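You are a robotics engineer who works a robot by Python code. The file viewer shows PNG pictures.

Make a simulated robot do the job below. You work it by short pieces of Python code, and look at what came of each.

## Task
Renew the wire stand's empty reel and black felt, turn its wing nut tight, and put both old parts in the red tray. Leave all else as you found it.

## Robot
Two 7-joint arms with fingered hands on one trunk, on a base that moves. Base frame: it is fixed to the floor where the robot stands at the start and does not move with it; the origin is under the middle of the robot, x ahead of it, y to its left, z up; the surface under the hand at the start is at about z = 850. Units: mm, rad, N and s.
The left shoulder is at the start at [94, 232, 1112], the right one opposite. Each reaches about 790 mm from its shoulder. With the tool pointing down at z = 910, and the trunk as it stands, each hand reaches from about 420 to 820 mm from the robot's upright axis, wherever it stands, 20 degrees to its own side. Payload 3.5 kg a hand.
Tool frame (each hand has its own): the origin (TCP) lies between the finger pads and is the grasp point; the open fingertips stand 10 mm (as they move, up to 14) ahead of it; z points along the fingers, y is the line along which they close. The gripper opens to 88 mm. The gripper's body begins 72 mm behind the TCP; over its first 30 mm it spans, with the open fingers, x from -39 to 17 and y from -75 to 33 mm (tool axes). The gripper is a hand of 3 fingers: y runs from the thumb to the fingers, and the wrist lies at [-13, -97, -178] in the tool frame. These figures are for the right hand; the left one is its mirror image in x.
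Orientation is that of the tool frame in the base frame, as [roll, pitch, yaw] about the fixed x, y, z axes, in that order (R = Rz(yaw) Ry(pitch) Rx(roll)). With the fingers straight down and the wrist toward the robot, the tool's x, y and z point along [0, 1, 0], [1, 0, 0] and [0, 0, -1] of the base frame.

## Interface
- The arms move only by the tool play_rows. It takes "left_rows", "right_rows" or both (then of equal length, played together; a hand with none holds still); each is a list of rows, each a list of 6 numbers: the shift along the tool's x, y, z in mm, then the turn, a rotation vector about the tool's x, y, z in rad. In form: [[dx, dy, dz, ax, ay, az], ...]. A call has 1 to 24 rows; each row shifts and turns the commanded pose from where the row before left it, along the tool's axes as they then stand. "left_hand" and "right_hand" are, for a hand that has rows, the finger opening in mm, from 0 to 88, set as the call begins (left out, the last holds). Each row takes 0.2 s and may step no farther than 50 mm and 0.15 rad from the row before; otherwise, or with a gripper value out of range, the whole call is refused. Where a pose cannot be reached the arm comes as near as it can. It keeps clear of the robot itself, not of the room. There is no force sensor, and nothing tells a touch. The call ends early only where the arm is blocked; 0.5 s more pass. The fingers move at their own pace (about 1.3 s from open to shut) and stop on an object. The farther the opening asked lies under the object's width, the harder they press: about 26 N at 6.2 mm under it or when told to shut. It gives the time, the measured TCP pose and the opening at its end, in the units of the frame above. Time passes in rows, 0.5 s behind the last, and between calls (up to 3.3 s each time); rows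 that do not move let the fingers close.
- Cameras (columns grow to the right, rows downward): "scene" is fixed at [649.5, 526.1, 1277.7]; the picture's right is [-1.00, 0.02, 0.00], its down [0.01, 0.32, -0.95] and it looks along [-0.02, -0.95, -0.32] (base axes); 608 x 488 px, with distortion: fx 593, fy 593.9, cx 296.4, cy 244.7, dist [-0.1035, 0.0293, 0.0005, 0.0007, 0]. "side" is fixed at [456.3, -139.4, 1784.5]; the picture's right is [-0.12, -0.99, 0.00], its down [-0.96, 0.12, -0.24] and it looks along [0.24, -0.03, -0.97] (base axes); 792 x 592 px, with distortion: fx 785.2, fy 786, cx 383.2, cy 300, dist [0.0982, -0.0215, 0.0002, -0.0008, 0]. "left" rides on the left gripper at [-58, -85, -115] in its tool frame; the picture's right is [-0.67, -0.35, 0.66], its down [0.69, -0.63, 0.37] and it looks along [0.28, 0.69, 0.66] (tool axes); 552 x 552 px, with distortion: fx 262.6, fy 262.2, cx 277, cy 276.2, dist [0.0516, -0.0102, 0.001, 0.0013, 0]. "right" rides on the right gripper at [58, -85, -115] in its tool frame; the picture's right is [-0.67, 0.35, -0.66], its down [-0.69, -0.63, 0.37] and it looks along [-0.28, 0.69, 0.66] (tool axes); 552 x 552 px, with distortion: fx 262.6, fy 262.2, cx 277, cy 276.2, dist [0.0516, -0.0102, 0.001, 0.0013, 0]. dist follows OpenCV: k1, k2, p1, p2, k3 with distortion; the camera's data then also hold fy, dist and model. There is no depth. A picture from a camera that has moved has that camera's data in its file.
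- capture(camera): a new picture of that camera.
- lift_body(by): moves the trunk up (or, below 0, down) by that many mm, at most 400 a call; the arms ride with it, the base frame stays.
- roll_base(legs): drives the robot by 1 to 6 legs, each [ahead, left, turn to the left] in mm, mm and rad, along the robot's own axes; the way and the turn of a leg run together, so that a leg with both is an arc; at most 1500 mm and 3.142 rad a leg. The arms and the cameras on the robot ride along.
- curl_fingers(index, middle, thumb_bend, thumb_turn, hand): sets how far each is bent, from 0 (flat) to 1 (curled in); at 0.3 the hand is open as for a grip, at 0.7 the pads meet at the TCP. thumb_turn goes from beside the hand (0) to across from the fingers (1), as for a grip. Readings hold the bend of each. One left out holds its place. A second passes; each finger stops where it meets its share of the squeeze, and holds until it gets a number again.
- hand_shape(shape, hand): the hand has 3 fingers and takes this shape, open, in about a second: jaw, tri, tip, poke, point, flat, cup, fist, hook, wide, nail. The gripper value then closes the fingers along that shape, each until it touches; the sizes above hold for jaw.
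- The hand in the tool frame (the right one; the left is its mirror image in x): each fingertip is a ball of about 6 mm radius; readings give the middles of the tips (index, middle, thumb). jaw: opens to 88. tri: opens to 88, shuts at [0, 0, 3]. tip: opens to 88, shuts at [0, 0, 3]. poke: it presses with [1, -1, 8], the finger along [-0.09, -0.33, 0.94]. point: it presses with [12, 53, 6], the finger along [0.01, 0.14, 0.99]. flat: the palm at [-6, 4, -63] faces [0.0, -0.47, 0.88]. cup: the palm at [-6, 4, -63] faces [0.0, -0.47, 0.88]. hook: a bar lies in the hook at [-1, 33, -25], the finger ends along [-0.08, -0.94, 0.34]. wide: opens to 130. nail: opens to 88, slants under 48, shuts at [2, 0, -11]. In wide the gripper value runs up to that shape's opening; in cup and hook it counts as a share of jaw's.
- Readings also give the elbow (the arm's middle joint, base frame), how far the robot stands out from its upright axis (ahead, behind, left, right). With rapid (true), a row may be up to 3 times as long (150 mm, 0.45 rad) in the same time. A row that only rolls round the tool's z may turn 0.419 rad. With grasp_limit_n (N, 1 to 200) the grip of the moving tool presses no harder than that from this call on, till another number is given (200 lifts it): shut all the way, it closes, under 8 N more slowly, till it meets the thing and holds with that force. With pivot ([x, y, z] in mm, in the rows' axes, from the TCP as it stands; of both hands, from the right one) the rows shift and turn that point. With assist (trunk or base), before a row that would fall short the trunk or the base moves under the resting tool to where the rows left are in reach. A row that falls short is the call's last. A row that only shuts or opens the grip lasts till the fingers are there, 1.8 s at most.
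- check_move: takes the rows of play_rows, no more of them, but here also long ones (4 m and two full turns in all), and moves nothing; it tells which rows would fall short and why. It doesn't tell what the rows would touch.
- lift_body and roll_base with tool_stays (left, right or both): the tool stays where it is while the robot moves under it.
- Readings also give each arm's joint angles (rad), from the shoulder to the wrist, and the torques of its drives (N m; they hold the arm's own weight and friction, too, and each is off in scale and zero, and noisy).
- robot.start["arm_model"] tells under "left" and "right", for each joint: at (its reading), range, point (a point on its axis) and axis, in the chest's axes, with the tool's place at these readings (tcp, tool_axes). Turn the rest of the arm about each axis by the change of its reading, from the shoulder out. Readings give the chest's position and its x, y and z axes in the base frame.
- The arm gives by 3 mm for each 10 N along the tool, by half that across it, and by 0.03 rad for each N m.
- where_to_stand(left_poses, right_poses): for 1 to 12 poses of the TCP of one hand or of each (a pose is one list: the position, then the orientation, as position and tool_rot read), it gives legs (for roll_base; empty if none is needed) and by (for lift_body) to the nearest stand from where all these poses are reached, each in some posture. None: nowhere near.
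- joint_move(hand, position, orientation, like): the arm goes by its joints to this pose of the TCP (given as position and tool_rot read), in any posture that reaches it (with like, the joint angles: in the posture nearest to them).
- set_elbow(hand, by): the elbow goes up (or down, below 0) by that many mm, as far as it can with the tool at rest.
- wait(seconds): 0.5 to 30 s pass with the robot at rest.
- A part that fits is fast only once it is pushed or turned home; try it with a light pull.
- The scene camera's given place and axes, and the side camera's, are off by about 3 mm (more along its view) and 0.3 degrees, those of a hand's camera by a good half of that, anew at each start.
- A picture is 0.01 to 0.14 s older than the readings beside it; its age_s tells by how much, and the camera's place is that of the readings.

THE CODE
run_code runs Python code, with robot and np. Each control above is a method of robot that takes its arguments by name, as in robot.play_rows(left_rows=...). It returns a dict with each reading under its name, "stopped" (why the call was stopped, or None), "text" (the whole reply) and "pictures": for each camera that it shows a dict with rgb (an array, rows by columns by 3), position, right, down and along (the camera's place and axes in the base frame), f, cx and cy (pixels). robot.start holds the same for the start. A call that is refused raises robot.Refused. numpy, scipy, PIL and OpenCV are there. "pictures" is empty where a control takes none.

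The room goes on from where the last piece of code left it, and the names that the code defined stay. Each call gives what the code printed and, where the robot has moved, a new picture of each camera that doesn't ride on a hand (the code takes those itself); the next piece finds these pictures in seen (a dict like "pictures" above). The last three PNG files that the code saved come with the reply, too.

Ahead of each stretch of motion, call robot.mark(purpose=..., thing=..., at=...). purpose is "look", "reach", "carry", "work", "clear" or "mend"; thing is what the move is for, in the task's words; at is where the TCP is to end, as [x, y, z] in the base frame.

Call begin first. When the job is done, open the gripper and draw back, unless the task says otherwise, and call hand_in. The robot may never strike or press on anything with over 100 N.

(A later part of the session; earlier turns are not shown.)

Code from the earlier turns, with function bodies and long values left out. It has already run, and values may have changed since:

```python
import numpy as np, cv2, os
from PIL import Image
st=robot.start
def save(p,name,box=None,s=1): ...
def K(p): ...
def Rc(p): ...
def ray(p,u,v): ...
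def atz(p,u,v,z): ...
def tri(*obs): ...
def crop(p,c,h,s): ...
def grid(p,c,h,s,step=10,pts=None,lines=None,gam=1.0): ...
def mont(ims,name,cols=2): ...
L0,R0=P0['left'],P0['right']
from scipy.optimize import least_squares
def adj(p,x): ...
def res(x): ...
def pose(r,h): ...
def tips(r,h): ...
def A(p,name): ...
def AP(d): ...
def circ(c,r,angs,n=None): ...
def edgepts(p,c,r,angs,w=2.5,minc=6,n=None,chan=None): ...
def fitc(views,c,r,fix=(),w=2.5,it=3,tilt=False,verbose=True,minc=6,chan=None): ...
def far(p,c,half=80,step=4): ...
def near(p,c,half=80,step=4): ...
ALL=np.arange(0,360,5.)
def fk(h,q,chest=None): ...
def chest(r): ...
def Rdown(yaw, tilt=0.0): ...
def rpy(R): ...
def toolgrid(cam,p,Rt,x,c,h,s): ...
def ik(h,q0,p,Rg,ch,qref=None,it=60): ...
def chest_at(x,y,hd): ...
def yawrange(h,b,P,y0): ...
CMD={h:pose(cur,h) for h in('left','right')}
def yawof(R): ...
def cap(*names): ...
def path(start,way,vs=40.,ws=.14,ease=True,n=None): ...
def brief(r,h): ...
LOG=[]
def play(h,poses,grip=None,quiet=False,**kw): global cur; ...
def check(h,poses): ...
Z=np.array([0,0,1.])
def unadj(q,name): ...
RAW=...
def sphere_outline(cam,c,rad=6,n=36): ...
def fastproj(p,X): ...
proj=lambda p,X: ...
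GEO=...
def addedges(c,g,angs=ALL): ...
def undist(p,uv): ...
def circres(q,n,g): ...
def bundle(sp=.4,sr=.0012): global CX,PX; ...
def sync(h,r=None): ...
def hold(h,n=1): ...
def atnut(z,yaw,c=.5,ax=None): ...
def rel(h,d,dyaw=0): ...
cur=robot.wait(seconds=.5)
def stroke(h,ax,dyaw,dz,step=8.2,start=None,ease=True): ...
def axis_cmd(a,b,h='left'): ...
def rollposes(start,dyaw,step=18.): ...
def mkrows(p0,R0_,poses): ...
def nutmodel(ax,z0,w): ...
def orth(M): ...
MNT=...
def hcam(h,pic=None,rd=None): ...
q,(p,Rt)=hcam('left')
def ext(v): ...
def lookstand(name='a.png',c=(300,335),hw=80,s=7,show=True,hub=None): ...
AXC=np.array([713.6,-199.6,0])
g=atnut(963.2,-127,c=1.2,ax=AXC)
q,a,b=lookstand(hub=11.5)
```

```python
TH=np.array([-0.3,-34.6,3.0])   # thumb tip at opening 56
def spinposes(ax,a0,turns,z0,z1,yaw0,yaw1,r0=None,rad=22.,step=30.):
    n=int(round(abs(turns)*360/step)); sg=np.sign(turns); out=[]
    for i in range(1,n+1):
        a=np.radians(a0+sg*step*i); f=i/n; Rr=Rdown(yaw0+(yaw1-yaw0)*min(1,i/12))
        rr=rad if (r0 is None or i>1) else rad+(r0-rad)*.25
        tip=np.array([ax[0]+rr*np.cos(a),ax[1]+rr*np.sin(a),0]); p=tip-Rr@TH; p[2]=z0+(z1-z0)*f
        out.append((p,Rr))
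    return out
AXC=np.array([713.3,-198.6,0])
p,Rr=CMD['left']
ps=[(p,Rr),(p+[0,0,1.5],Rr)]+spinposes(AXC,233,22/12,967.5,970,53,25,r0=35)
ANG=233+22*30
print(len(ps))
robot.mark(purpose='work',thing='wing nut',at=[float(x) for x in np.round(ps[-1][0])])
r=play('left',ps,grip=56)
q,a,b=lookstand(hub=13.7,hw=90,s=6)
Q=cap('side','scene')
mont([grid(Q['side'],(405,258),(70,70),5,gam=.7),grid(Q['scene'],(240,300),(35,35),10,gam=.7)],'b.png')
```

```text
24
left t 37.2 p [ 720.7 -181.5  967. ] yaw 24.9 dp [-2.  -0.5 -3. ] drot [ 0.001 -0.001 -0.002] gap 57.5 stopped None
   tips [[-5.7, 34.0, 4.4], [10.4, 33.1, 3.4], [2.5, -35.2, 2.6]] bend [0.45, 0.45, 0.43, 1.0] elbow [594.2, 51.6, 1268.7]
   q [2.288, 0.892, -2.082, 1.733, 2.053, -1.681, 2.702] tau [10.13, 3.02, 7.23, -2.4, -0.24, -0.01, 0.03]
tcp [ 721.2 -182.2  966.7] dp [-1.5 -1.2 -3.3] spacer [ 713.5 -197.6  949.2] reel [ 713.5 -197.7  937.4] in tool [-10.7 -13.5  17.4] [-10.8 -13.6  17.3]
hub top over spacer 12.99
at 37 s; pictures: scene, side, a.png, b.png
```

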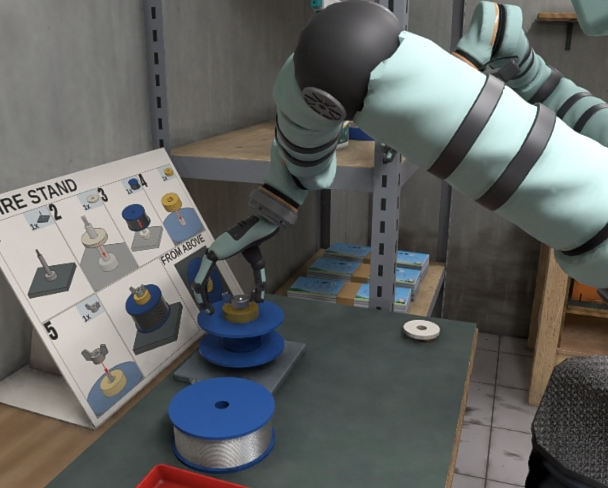

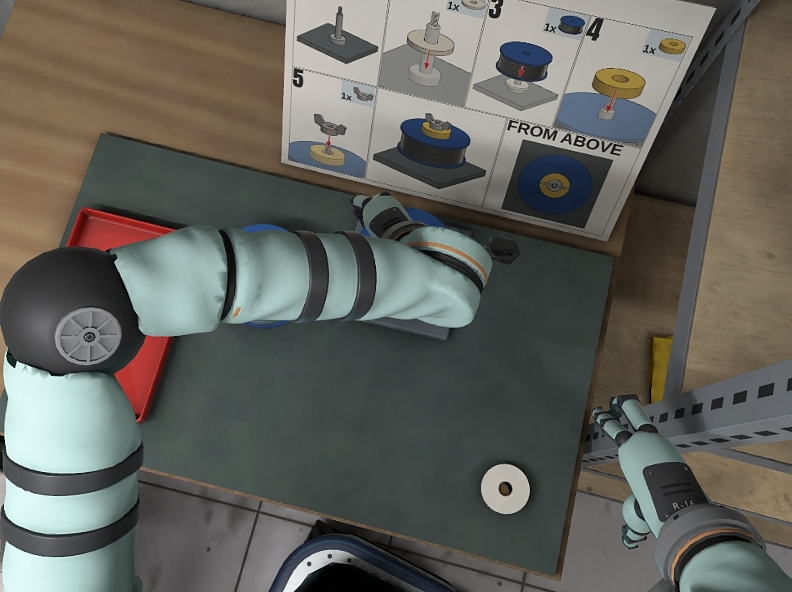

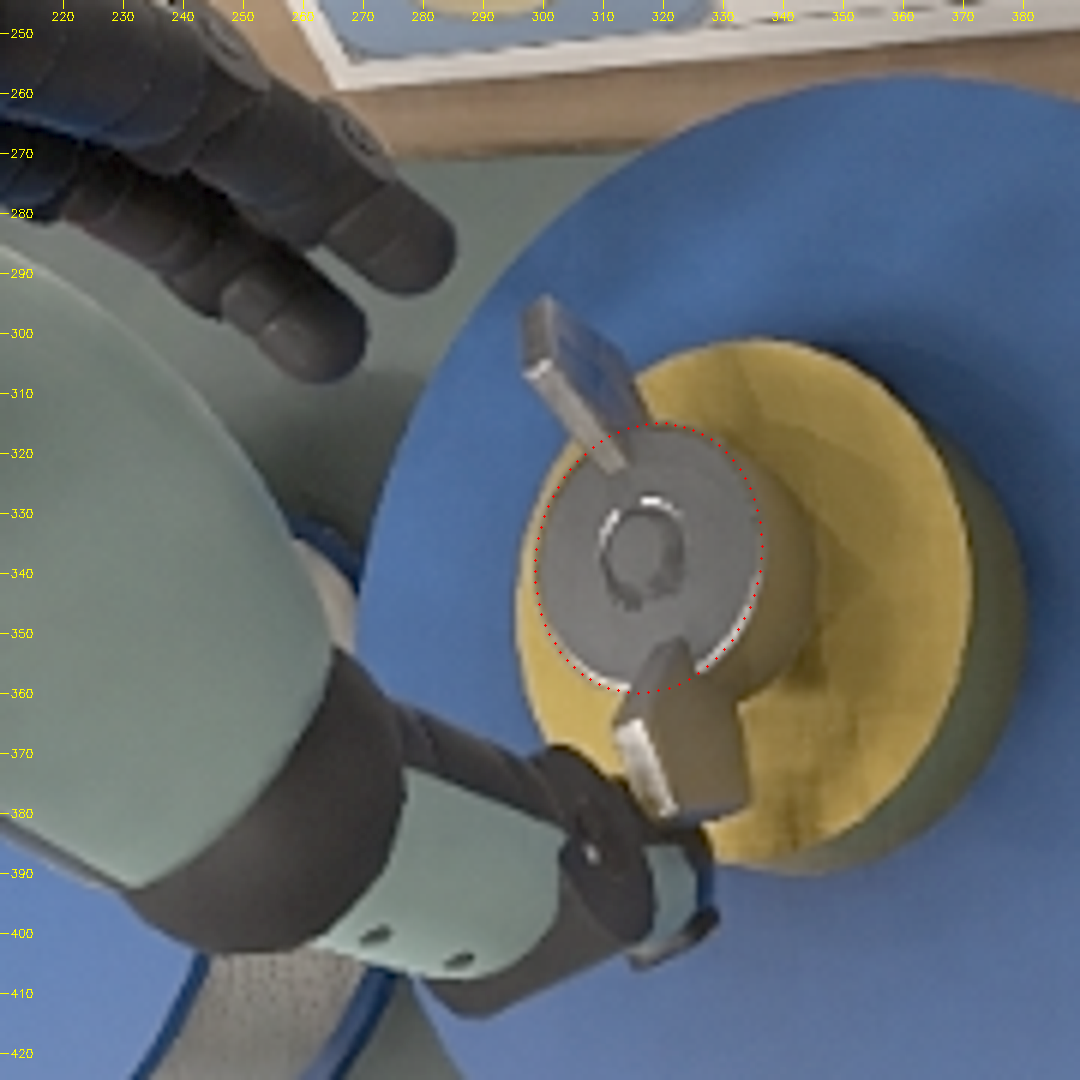

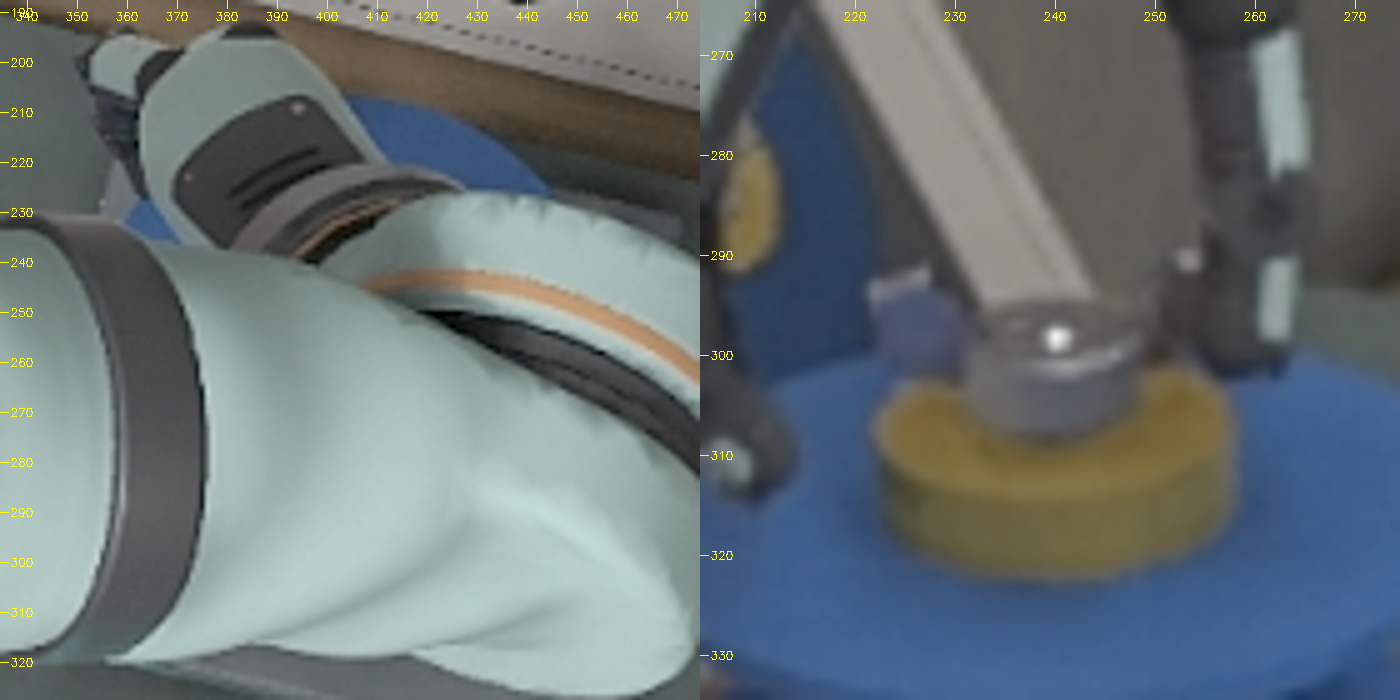

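```python
q37=q
AXC=np.array([714.6,-197.0,0])
ps=spinposes(AXC,ANG,2,970,972.3,25,25,rad=21.3); ANG+=720
r=play('left',ps)
q,a,b=lookstand(hub=14.5,hw=90,s=6)
Q=cap('side','scene')
mont([grid(q37,(325,340),(50,50),7,gam=.7),grid(q,(325,340),(50,50),7,gam=.7),grid(Q['scene'],(240,300),(35,35),10,gam=.7)],'b.png')
```

```text
left t 42.7 p [ 723.1 -180.6  969.9] yaw 25.1 dp [-1.6 -1.1 -2.4] drot [-0.001 -0.003  0.001] gap 56.8 stopped None
   tips [[-5.7, 34.0, 4.4], [10.4, 33.1, 3.4], [0.5, -34.5, 3.0]] bend [0.45, 0.45, 0.44, 0.99] elbow [593.2, 50.0, 1271.0]
   q [2.292, 0.902, -2.082, 1.733, 2.054, -1.684, 2.693] tau [9.38, 3.57, 6.3, -2.5, -0.19, -0.27, -0.06]
tcp [ 723.4 -180.8  969.4] dp [-1.3 -1.3 -2.9] spacer [ 713.5 -198.3  949. ] reel [ 713.5 -198.4  937.2] in tool [-11.6 -16.4  20.4] [-11.7 -16.5  20.2]
hub top over spacer 14.45
at 43 s; pictures: scene, side, a.png, b.png
```

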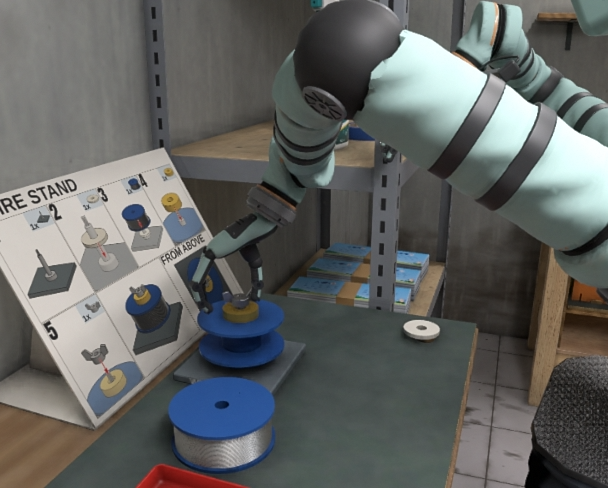

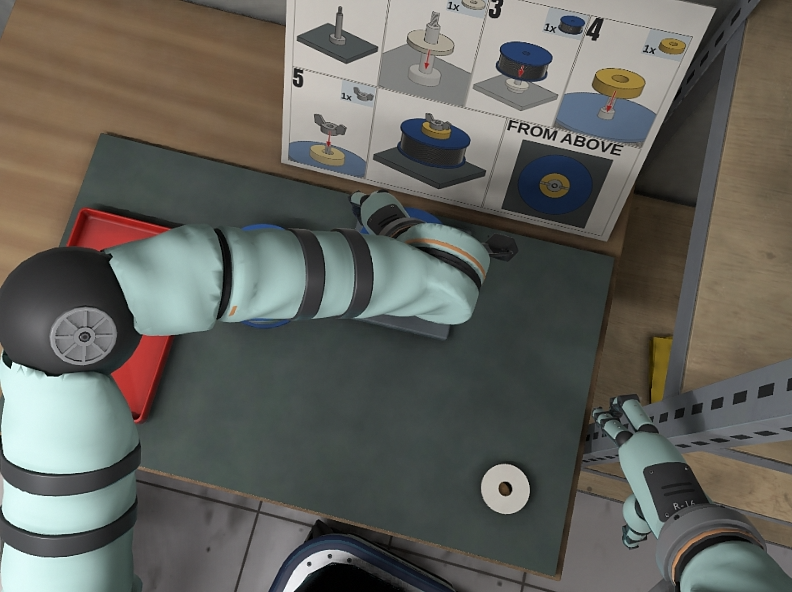

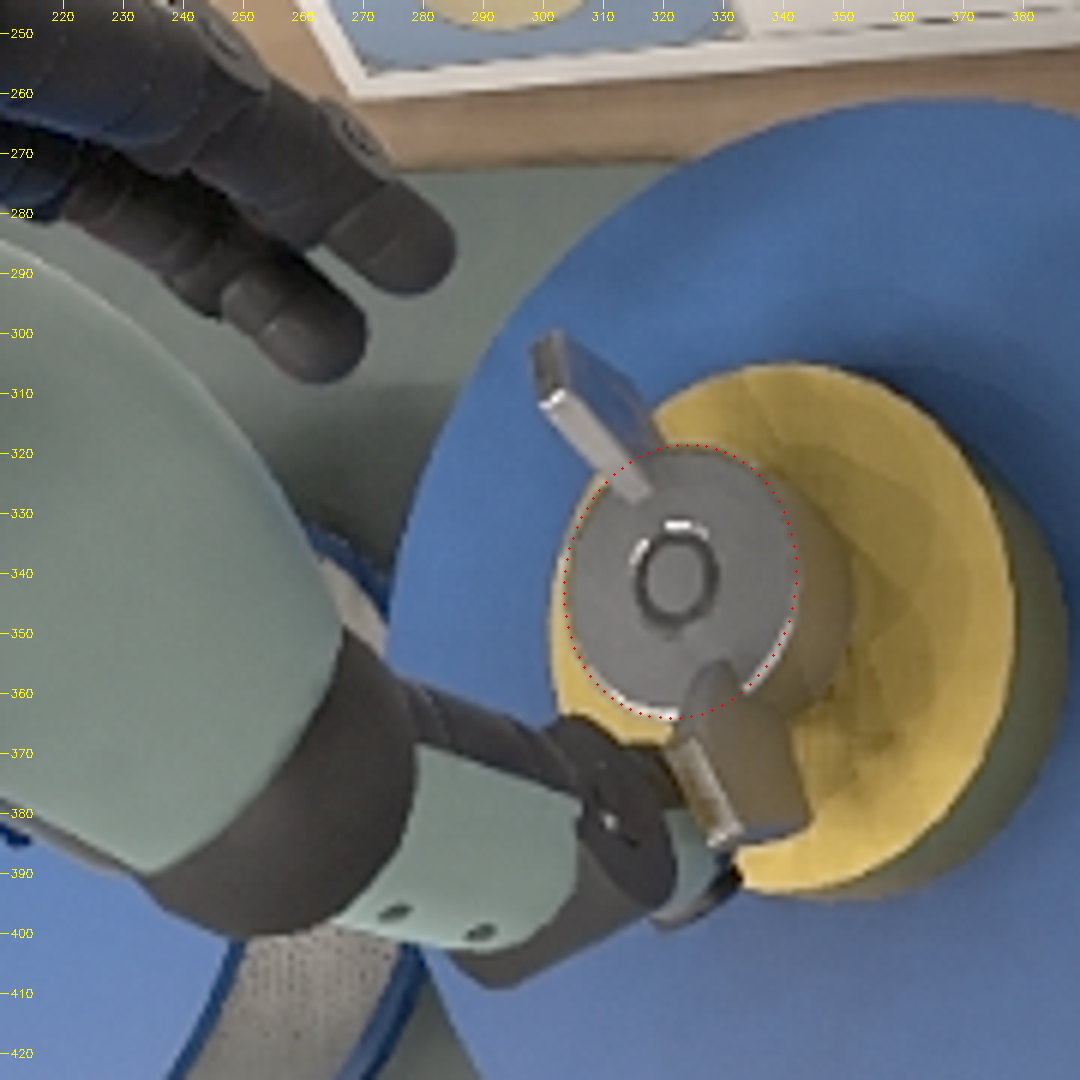

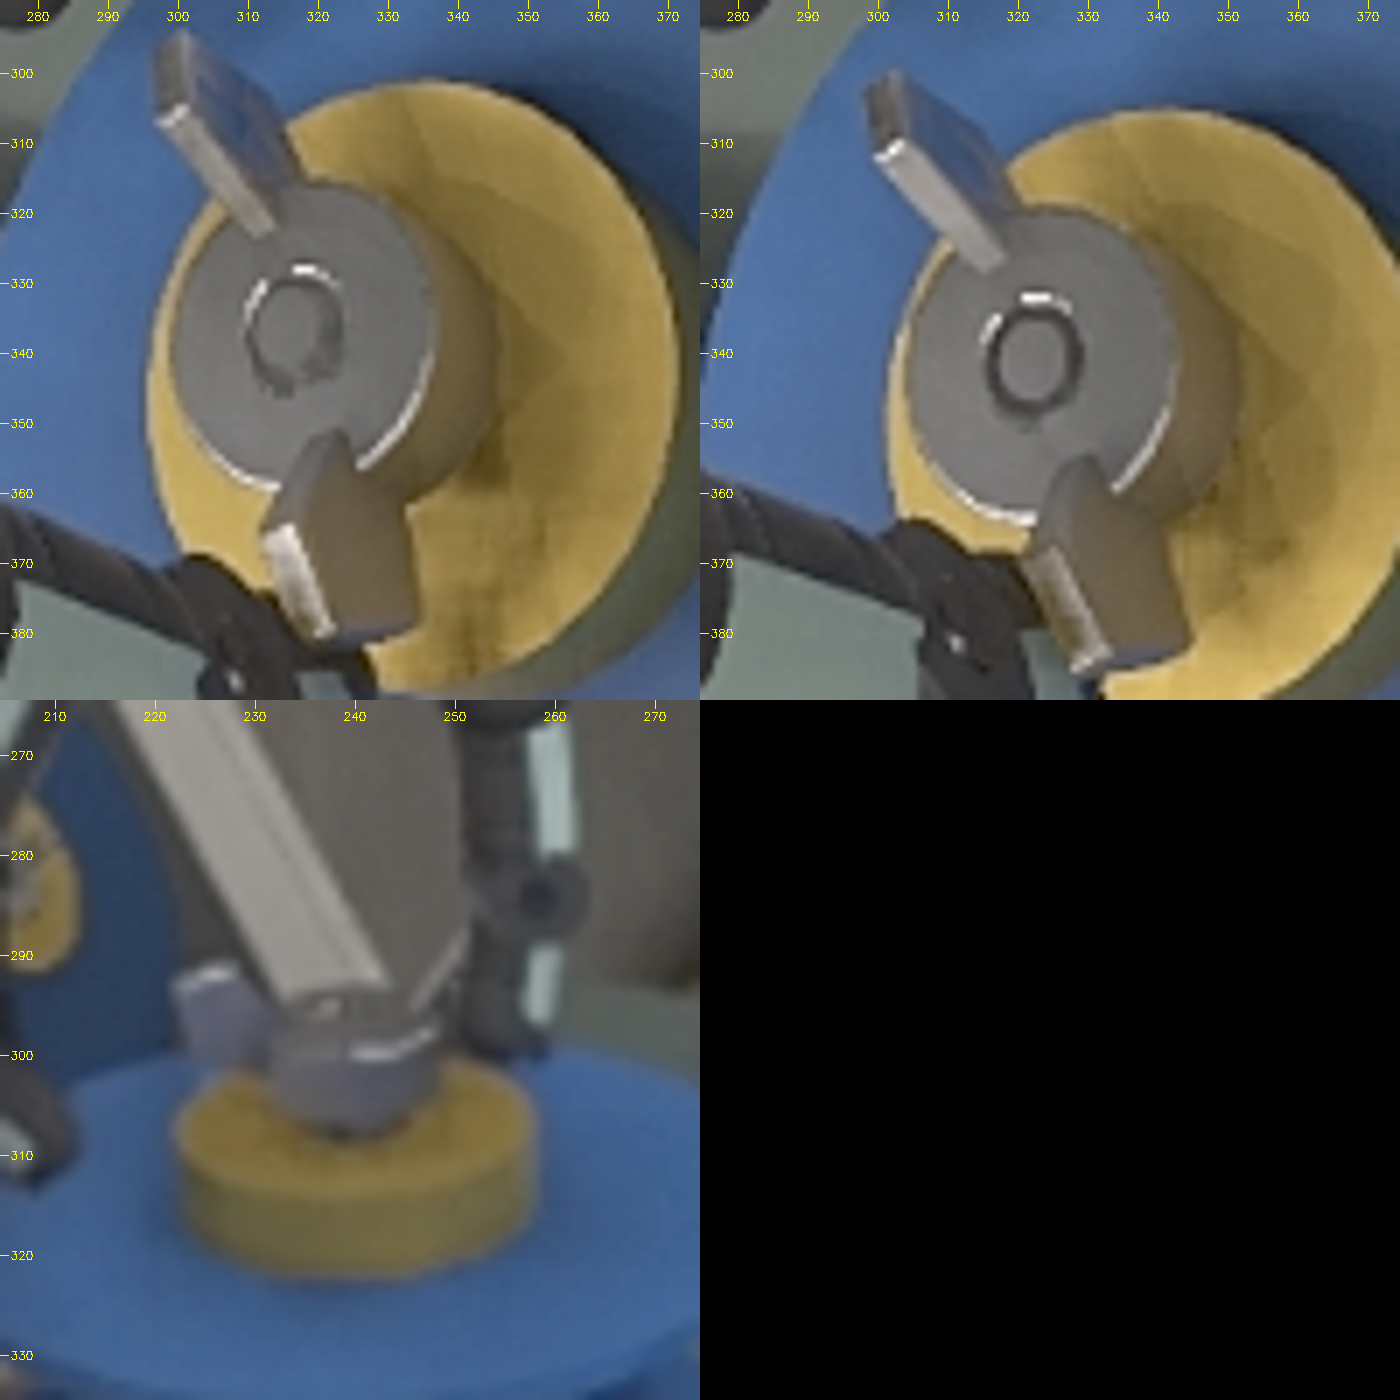

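```python
robot.mark(purpose='reach',thing='wing nut',at=[713,-199,963])
AXC=np.array([714.3,-197.6,0])
p,Rr=CMD['left']
g1=atnut(969,9,c=0,ax=AXC)
ps=path(CMD['left'],[g1],ease=False,n=2)+path(g1,[atnut(966.2,-73,c=1,ax=AXC)],ws=.145,ease=False)
r=play('left',ps)
q,a,b=lookstand(hub=14.5)
```

```text
left t 45.7 p [ 712.1 -199.   963.3] yaw -72.6 dp [-1.2 -1.1 -2.9] drot [-0.001 -0.002  0.006] gap 56.8 stopped None
   tips [[-5.7, 34.0, 4.4], [10.4, 33.1, 3.4], [0.5, -34.5, 3.0]] bend [0.45, 0.45, 0.44, 0.99] elbow [623.3, 174.3, 1195.2]
   q [1.911, 1.311, -1.656, 1.826, 1.911, -0.843, 0.459] tau [8.79, 3.21, 8.79, -1.49, 0.08, 0.23, 0.02]
tcp [ 712.3 -199.3  963. ] dp [-1.1 -1.5 -3.2] spacer [ 713.2 -200.2  948.3] reel [ 712.8 -199.8  937.1] in tool [ 0.6  1.1 14.6] [ 0.3  0.6 13.8]
hub top over spacer 15.20
at 46 s; pictures: scene, side, a.png
```

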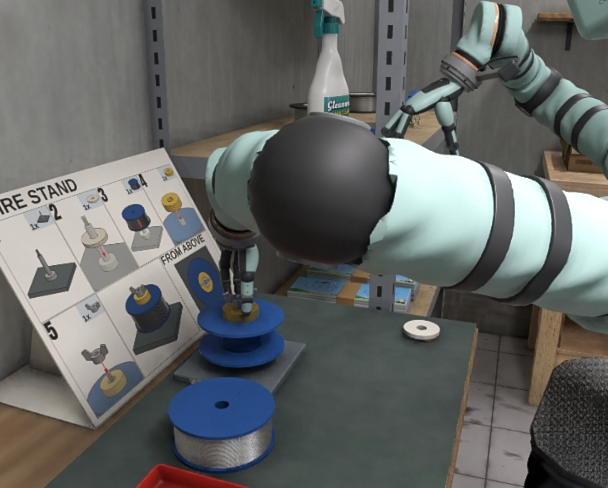

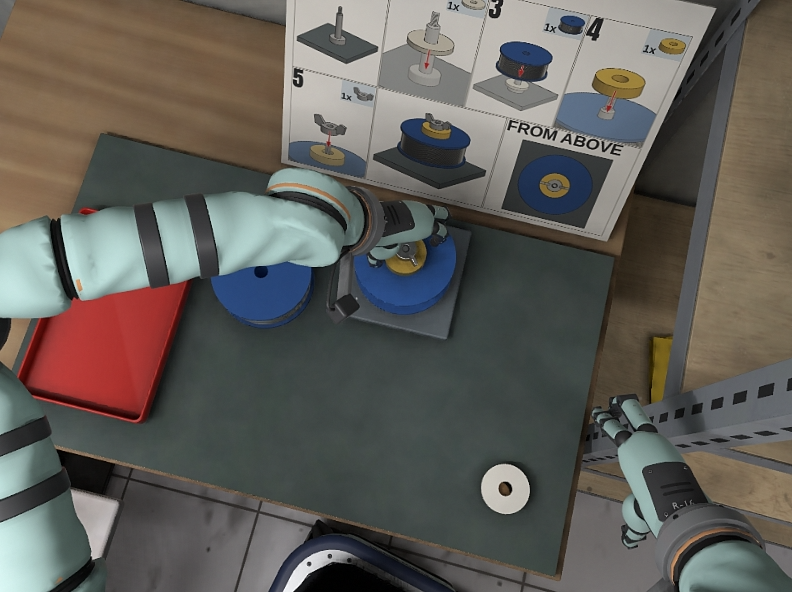

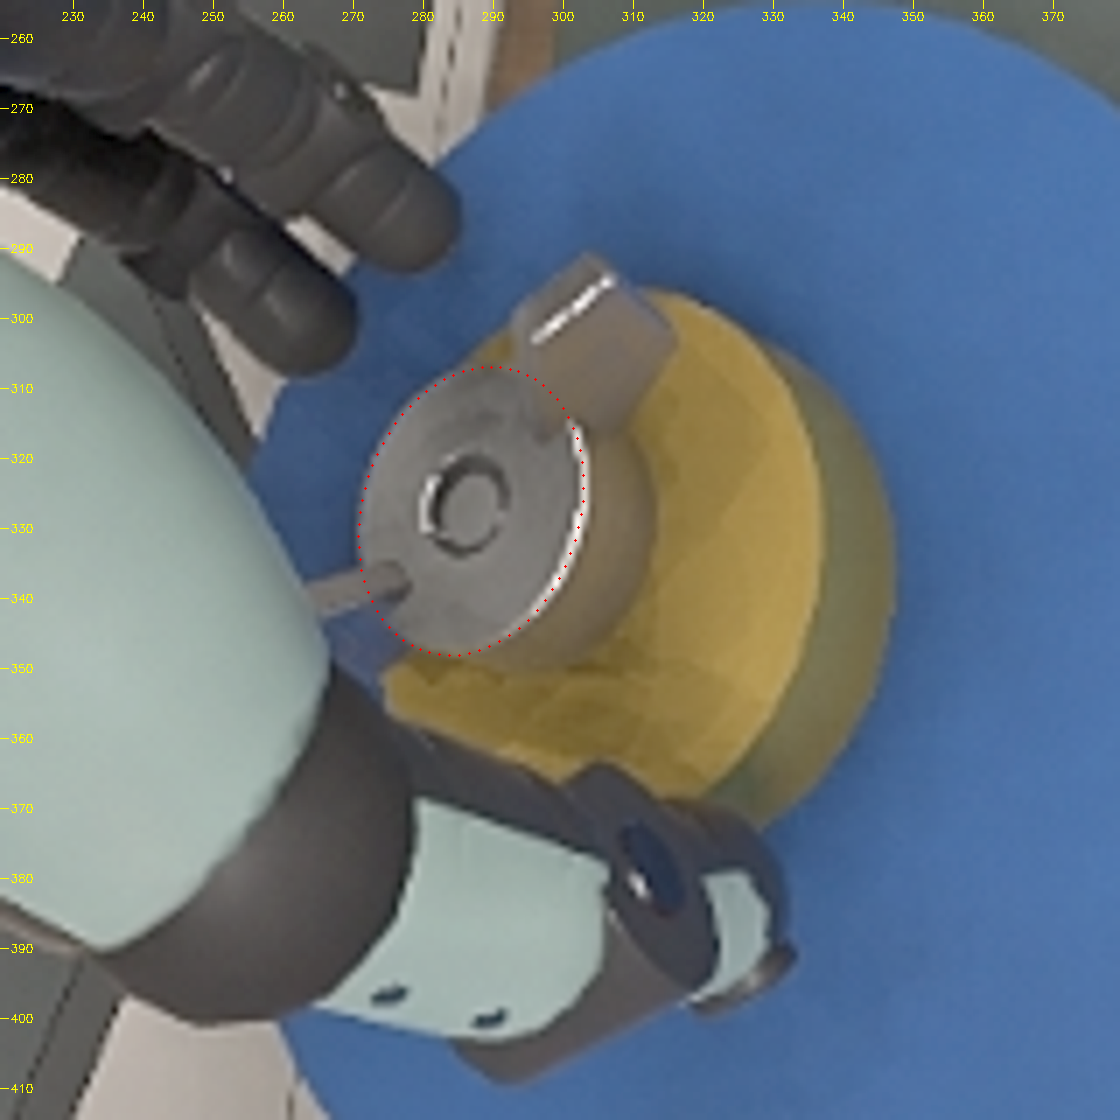

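```python
robot.mark(purpose='work',thing='wing nut',at=[713,-199,967])
AXC=CMD['left'][0]+CMD['left'][1]@np.array([0.5,0.8,0])
ps=hold('left',6)+stroke('left',AXC,45,3.8)
r=play('left',ps,grip=14)
q,a,b=lookstand(hub=16.5)
Q=cap('side','scene')
mont([grid(Q['side'],(405,258),(70,70),5,gam=.7),grid(Q['scene'],(240,300),(35,35),10,gam=.7)],'b.png')
```

```text
left t 49.6 p [ 712.5 -199.7  966.4] yaw -28.0 dp [-0.6 -1.1 -3.6] drot [-0.006  0.    -0.   ] gap 16.9 stopped None
   tips [[-4.7, 13.9, 2.8], [8.5, 12.4, 2.2], [0.6, -16.2, 1.9]] bend [0.63, 0.65, 0.61, 1.0] elbow [615.3, 135.7, 1233.7]
   q [2.14, 1.189, -1.864, 1.95, 1.571, -1.215, 1.778] tau [9.11, 1.4, 8.65, -2.16, -0.19, 0.17, -0.03]
tcp [ 712.6 -199.8  966.8] dp [-0.5 -1.2 -3.2] spacer [ 712.9 -199.2  950.6] reel [ 713.5 -199.2  937.4] in tool [ 0.7 -0.1 16.2] [ 1.   0.5 17.4]
hub top over spacer 17.75
at 50 s; pictures: scene, side, a.png, b.png
```

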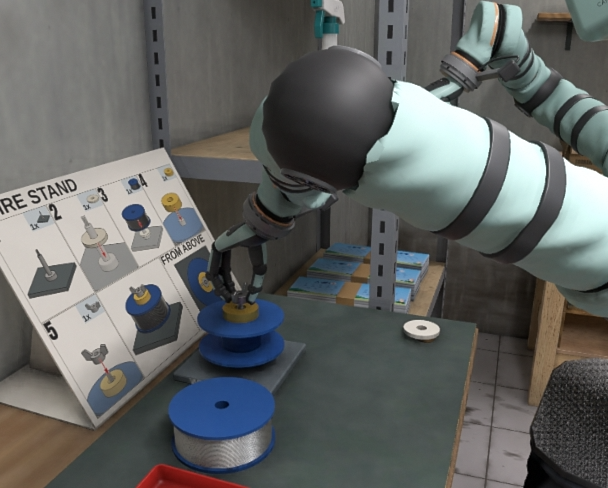

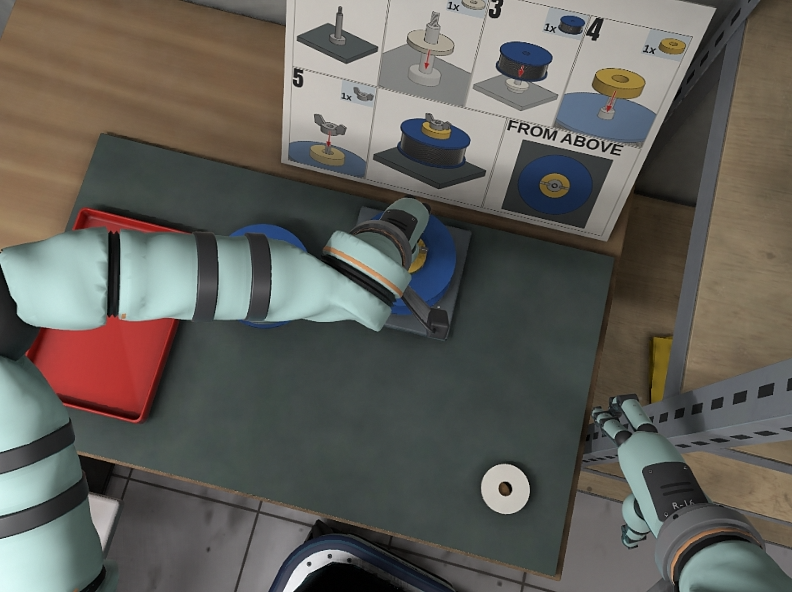

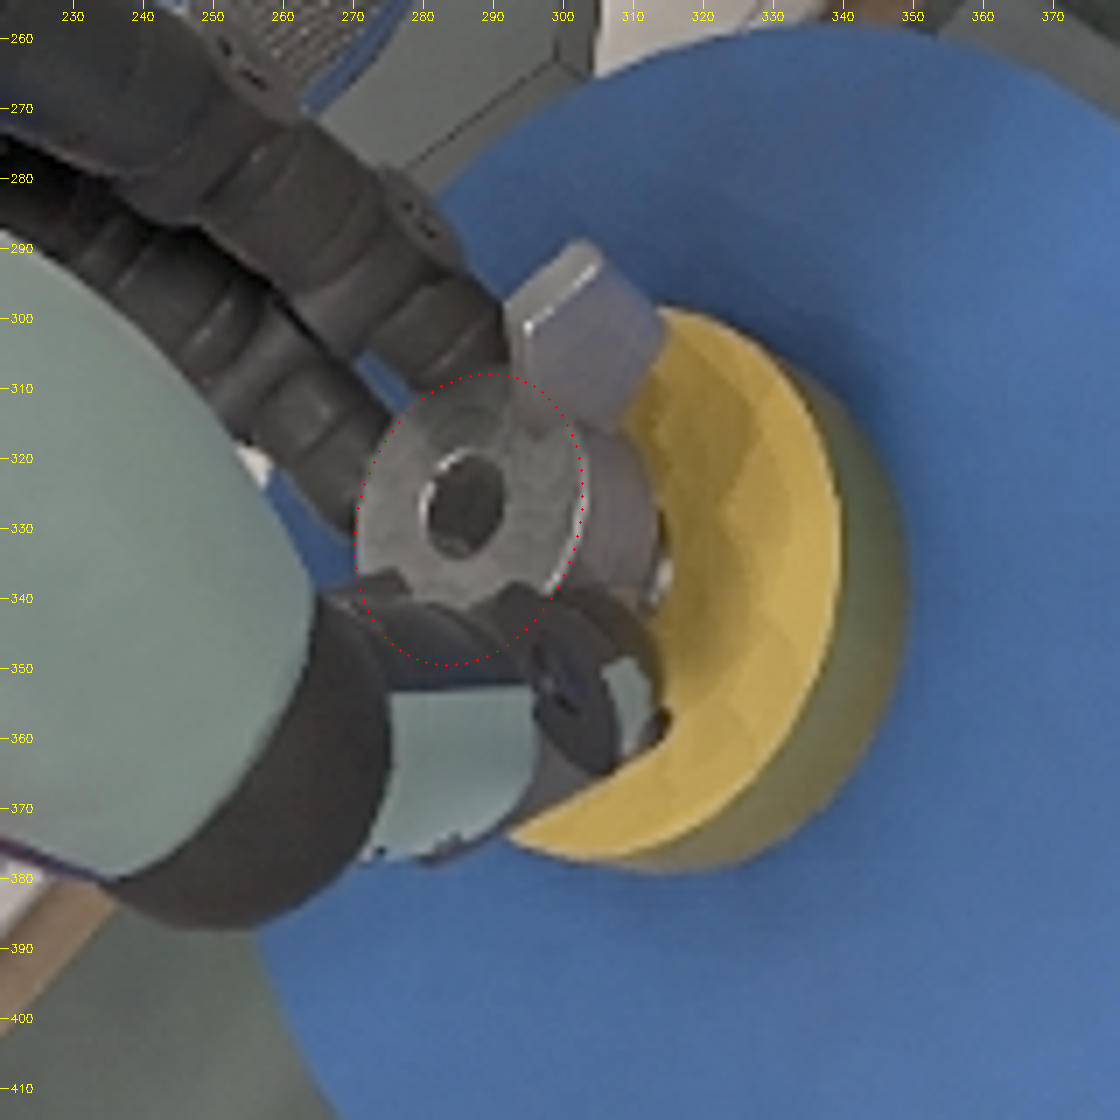

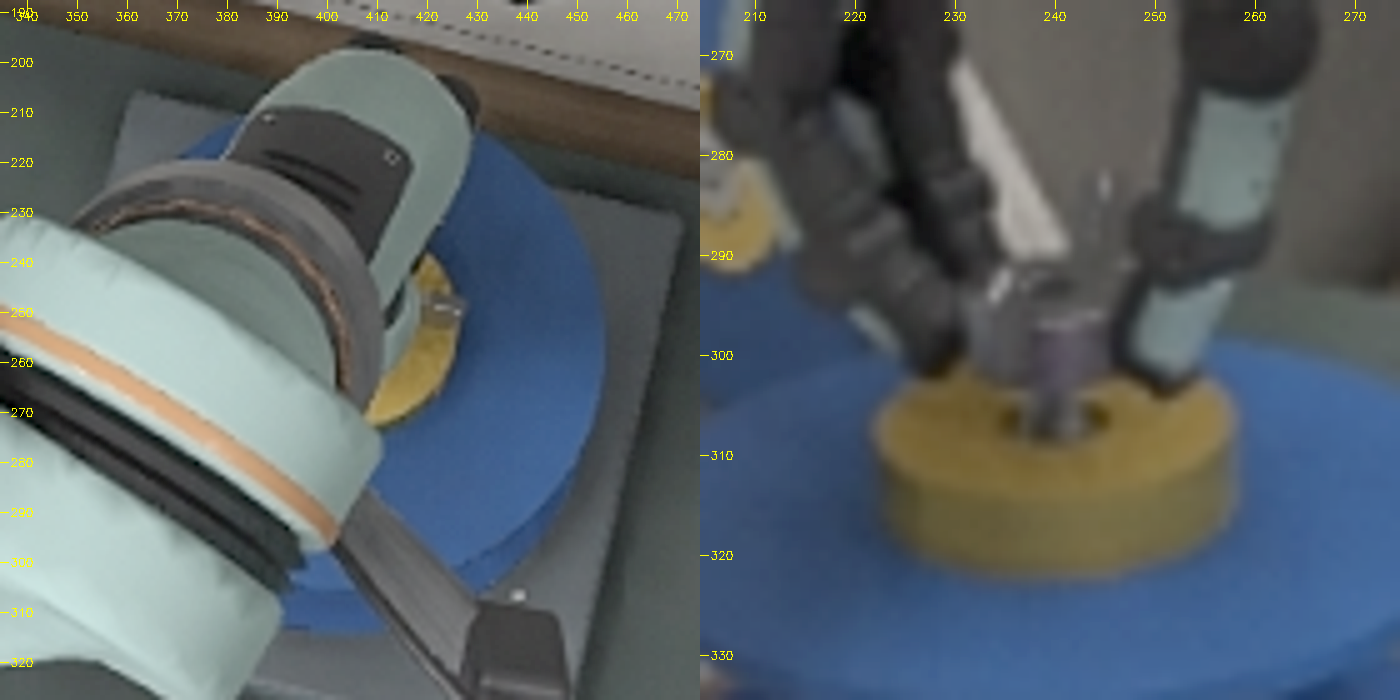

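```python
def sync(h):
    q,(p,Rt)=hcam(h); CMD[h]=(p,Rt); return q
sync('left')
NUTP=np.array([569.,-165,0]); SPP=np.array([604.,-77,0])
p,Rr=CMD['left']
way=[(p+25*Z,Rdown(-28),14),(np.array([660,-188,1000.]),Rdown(-28)),(NUTP+[18,-4,965],Rdown(-28)),(NUTP+900*Z,Rdown(-28)),(NUTP+880*Z,Rdown(-28),14)]
ps=path(CMD['left'],way)
check('left',ps+[(SPP+960*Z,Rdown(-28)),(SPP+873*Z,Rdown(-28))])
robot.mark(purpose='carry',thing='wing nut',at=[569,-165,873])
r=play('left',ps)
q,(p,Rt)=hcam('left'); print(p)
save(q,'a.png',None,2)
Q=cap('side','scene')
mont([grid(Q['side'],(405,258),(35,35),10,gam=.7),grid(Q['scene'],(240,300),(35,35),10,gam=.7),grid(Q['scene'],proj(Q['scene'],p)[0],(35,35),10,gam=.7,pts=proj(Q['scene'],[[p[0],p[1],861.6]]))],'b.png')
```

```text
left hand would fall short: row 11, 12 (row 11: joint 3, 4 at its end (1 is at the shoulder); short by 48.0 mm and 0.0 rad; another posture of the arm reaches the last pose; with assist the robot looks for a place from which the rows are in reach)
left fingertips at the last pose, as now bent (base frame): [[614.0, -87.0, 870.0], [619.0, -74.0, 871.0], [590.0, -69.0, 871.0]]
left t 52.1 p [ 569.6 -164.6  879.6] yaw -28.1 dp [ 0.6  0.4 -0.4] drot [ 0.006  0.002 -0.001] gap 16.3 stopped None
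   tips [[-5.5, 14.3, 4.2], [8.5, 12.4, 2.2], [-1.2, -17.0, 2.1]] bend [0.63, 0.65, 0.61, 1.0] elbow [623.1, 86.5, 1221.6]
   q [2.091, 1.026, -1.981, 2.428, 1.299, -1.473, 2.552] tau [7.71, 3.11, 6.26, -0.62, -0.16, -0.28, -0.03]
[ 568.937 -165.656  879.399]
at 52 s; pictures: scene, side, a.png, b.png
```

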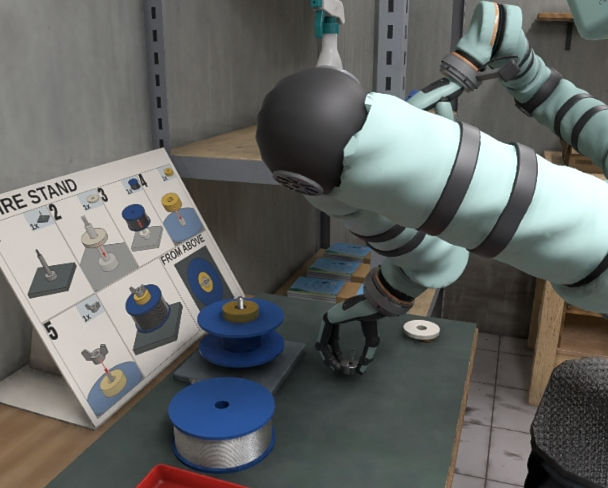

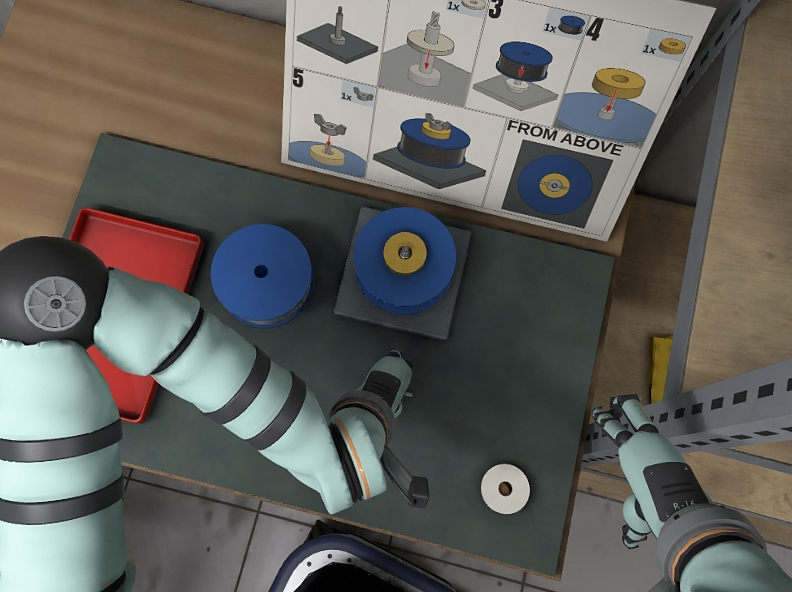

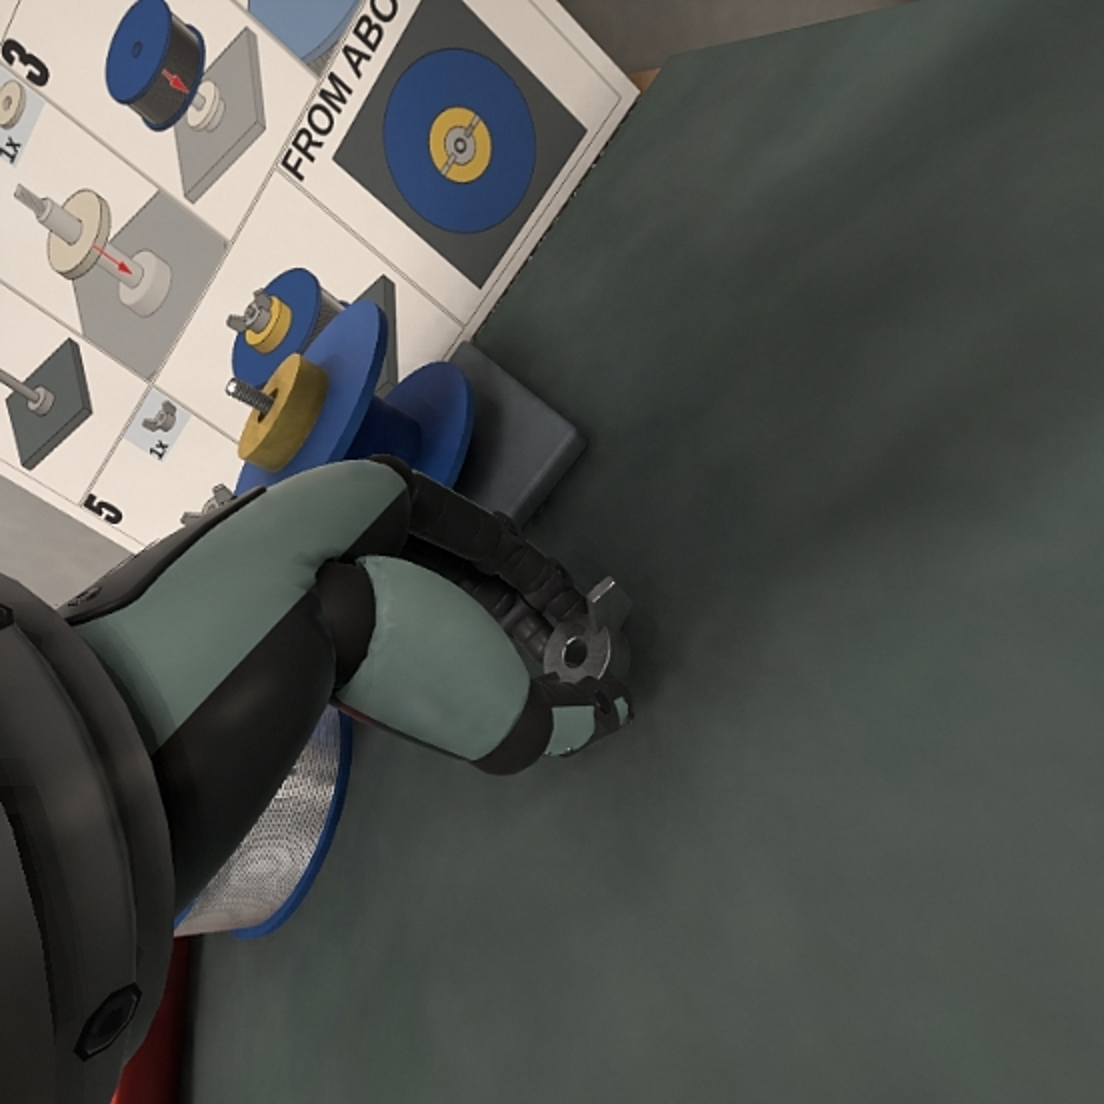

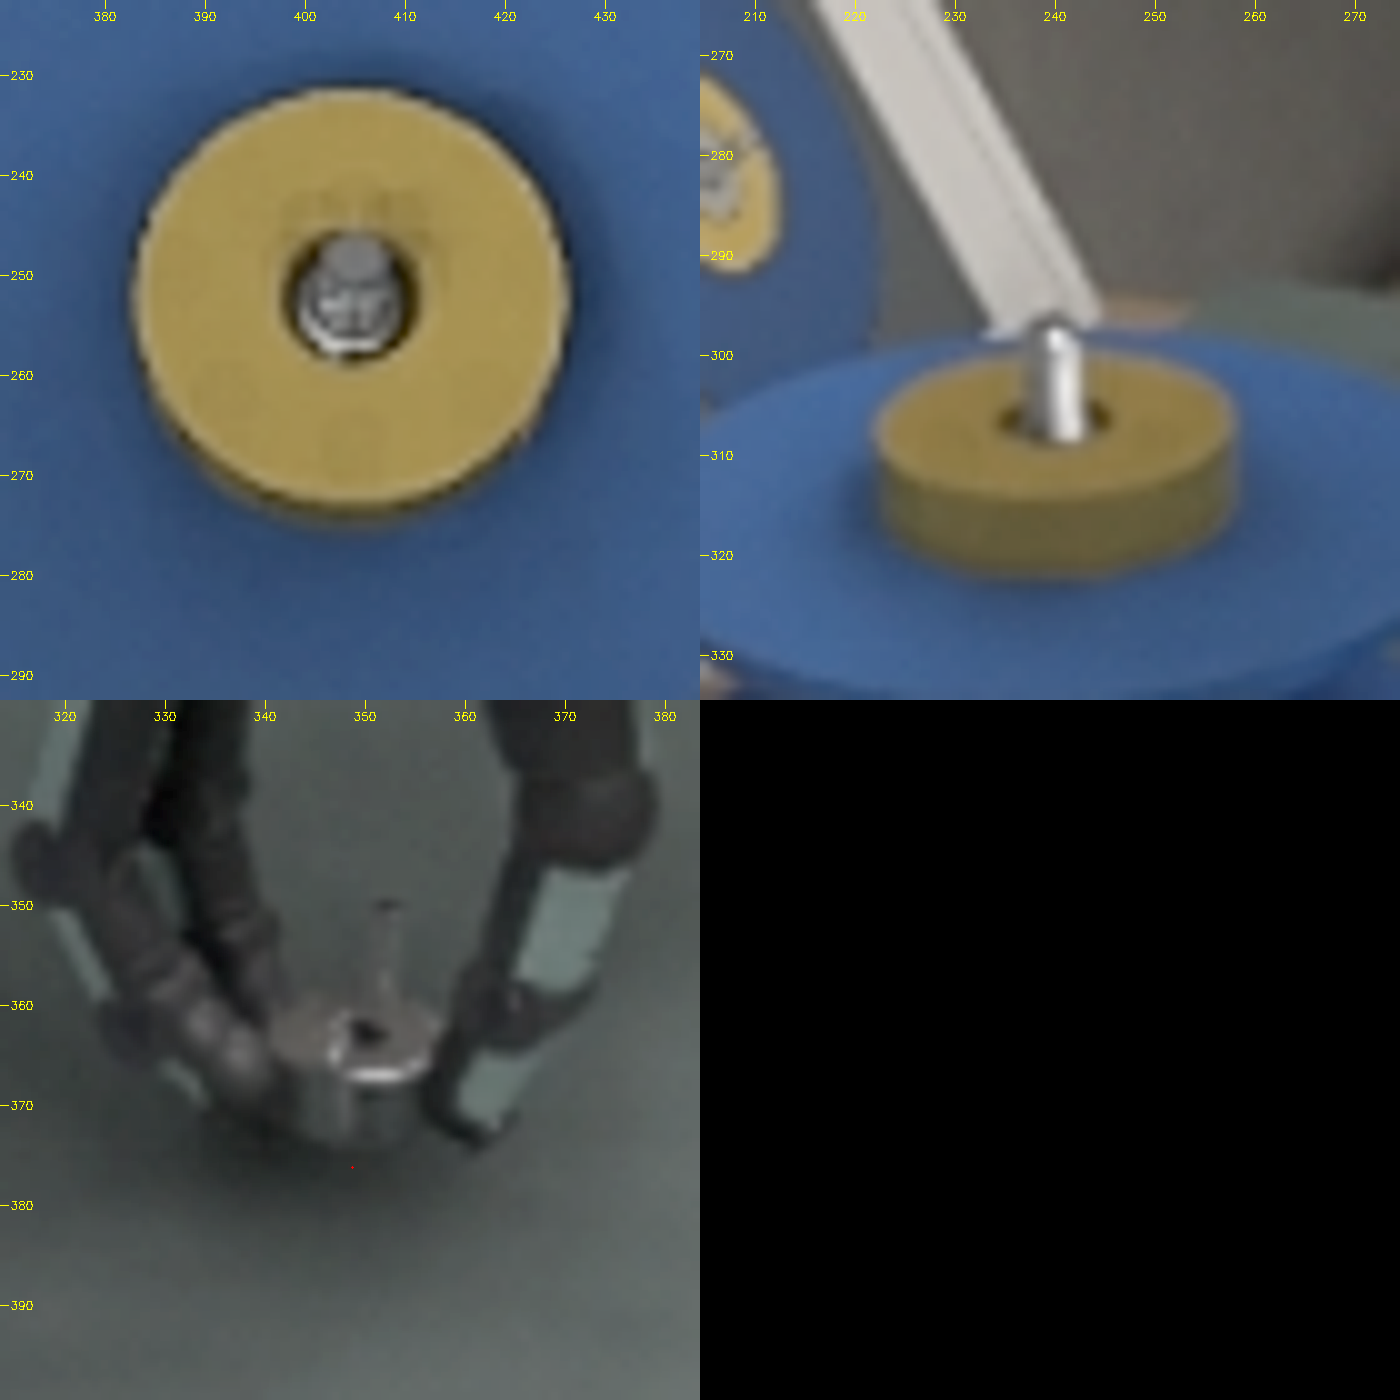

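```python
t=rel('left',[0,0,-7.3])
r=play('left',path(CMD['left'],[t],vs=4,ease=False))
robot.mark(purpose='clear',thing='wing nut',at=[569,-165,900])
r=play('left',[t,t,rel('left',[0,0,6]),rel('left',[0,0,26])],grip=44,quiet=True)
robot.mark(purpose='reach',thing='yellow spacer',at=[713,-199,950])
NX=np.array([713.3,-199.3,0])
way=[(NUTP+[20,-4,975],Rdown(-28)),(NX+[-40,8,1000],Rdown(-28)),(NX+980*Z,Rdown(-28),25)]
r=play('left',path(CMD['left'],way),grip=70)
q,a,b=lookstand()
Q=cap('side','scene')
mont([grid(Q['side'],proj(Q['side'],[569,-165,870])[0],(35,35),10,gam=.7),grid(Q['scene'],proj(Q['scene'],[569,-165,870])[0],(35,35),10,gam=.7)],'b.png')
```

```text
left t 53.0 p [ 570.1 -164.7  873.2] yaw -28.1 dp [1.1 0.3 0.5] drot [ 0.006  0.002 -0.001] gap 16.1 stopped None
   tips [[-4.1, 14.3, 3.1], [8.5, 12.4, 2.2], [0.0, -15.3, 2.2]] bend [0.63, 0.66, 0.62, 1.0] elbow [626.4, 85.2, 1214.7]
   q [2.072, 1.018, -1.986, 2.424, 1.276, -1.478, 2.566] tau [7.33, 2.97, 5.9, -0.34, -0.22, -0.35, -0.02]
left t 57.6 p [ 713.  -199.5  977.9] yaw -28.2 dp [-0.3 -0.2 -2.1] drot [ 0.004  0.002 -0.003] gap 71.7 stopped None
   tips [[-5.2, 40.7, 3.7], [10.3, 40.9, 3.1], [0.6, -42.0, 2.7]] bend [0.38, 0.38, 0.37, 0.98] elbow [619.3, 134.6, 1242.0]
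   q [2.143, 1.185, -1.852, 1.932, 1.609, -1.234, 1.751] tau [8.83, 2.57, 7.63, -1.44, -0.25, -0.07, 0.02]
tcp [ 712.8 -199.5  978.2] dp [-0.5 -0.2 -1.8] spacer [ 713.7 -198.9  948.1] reel [ 713.5 -198.9  936.4] in tool [ 0.9  0.6 30.1] [ 0.7  0.5 29.8]
at 58 s; pictures: scene, side, a.png, b.png
```

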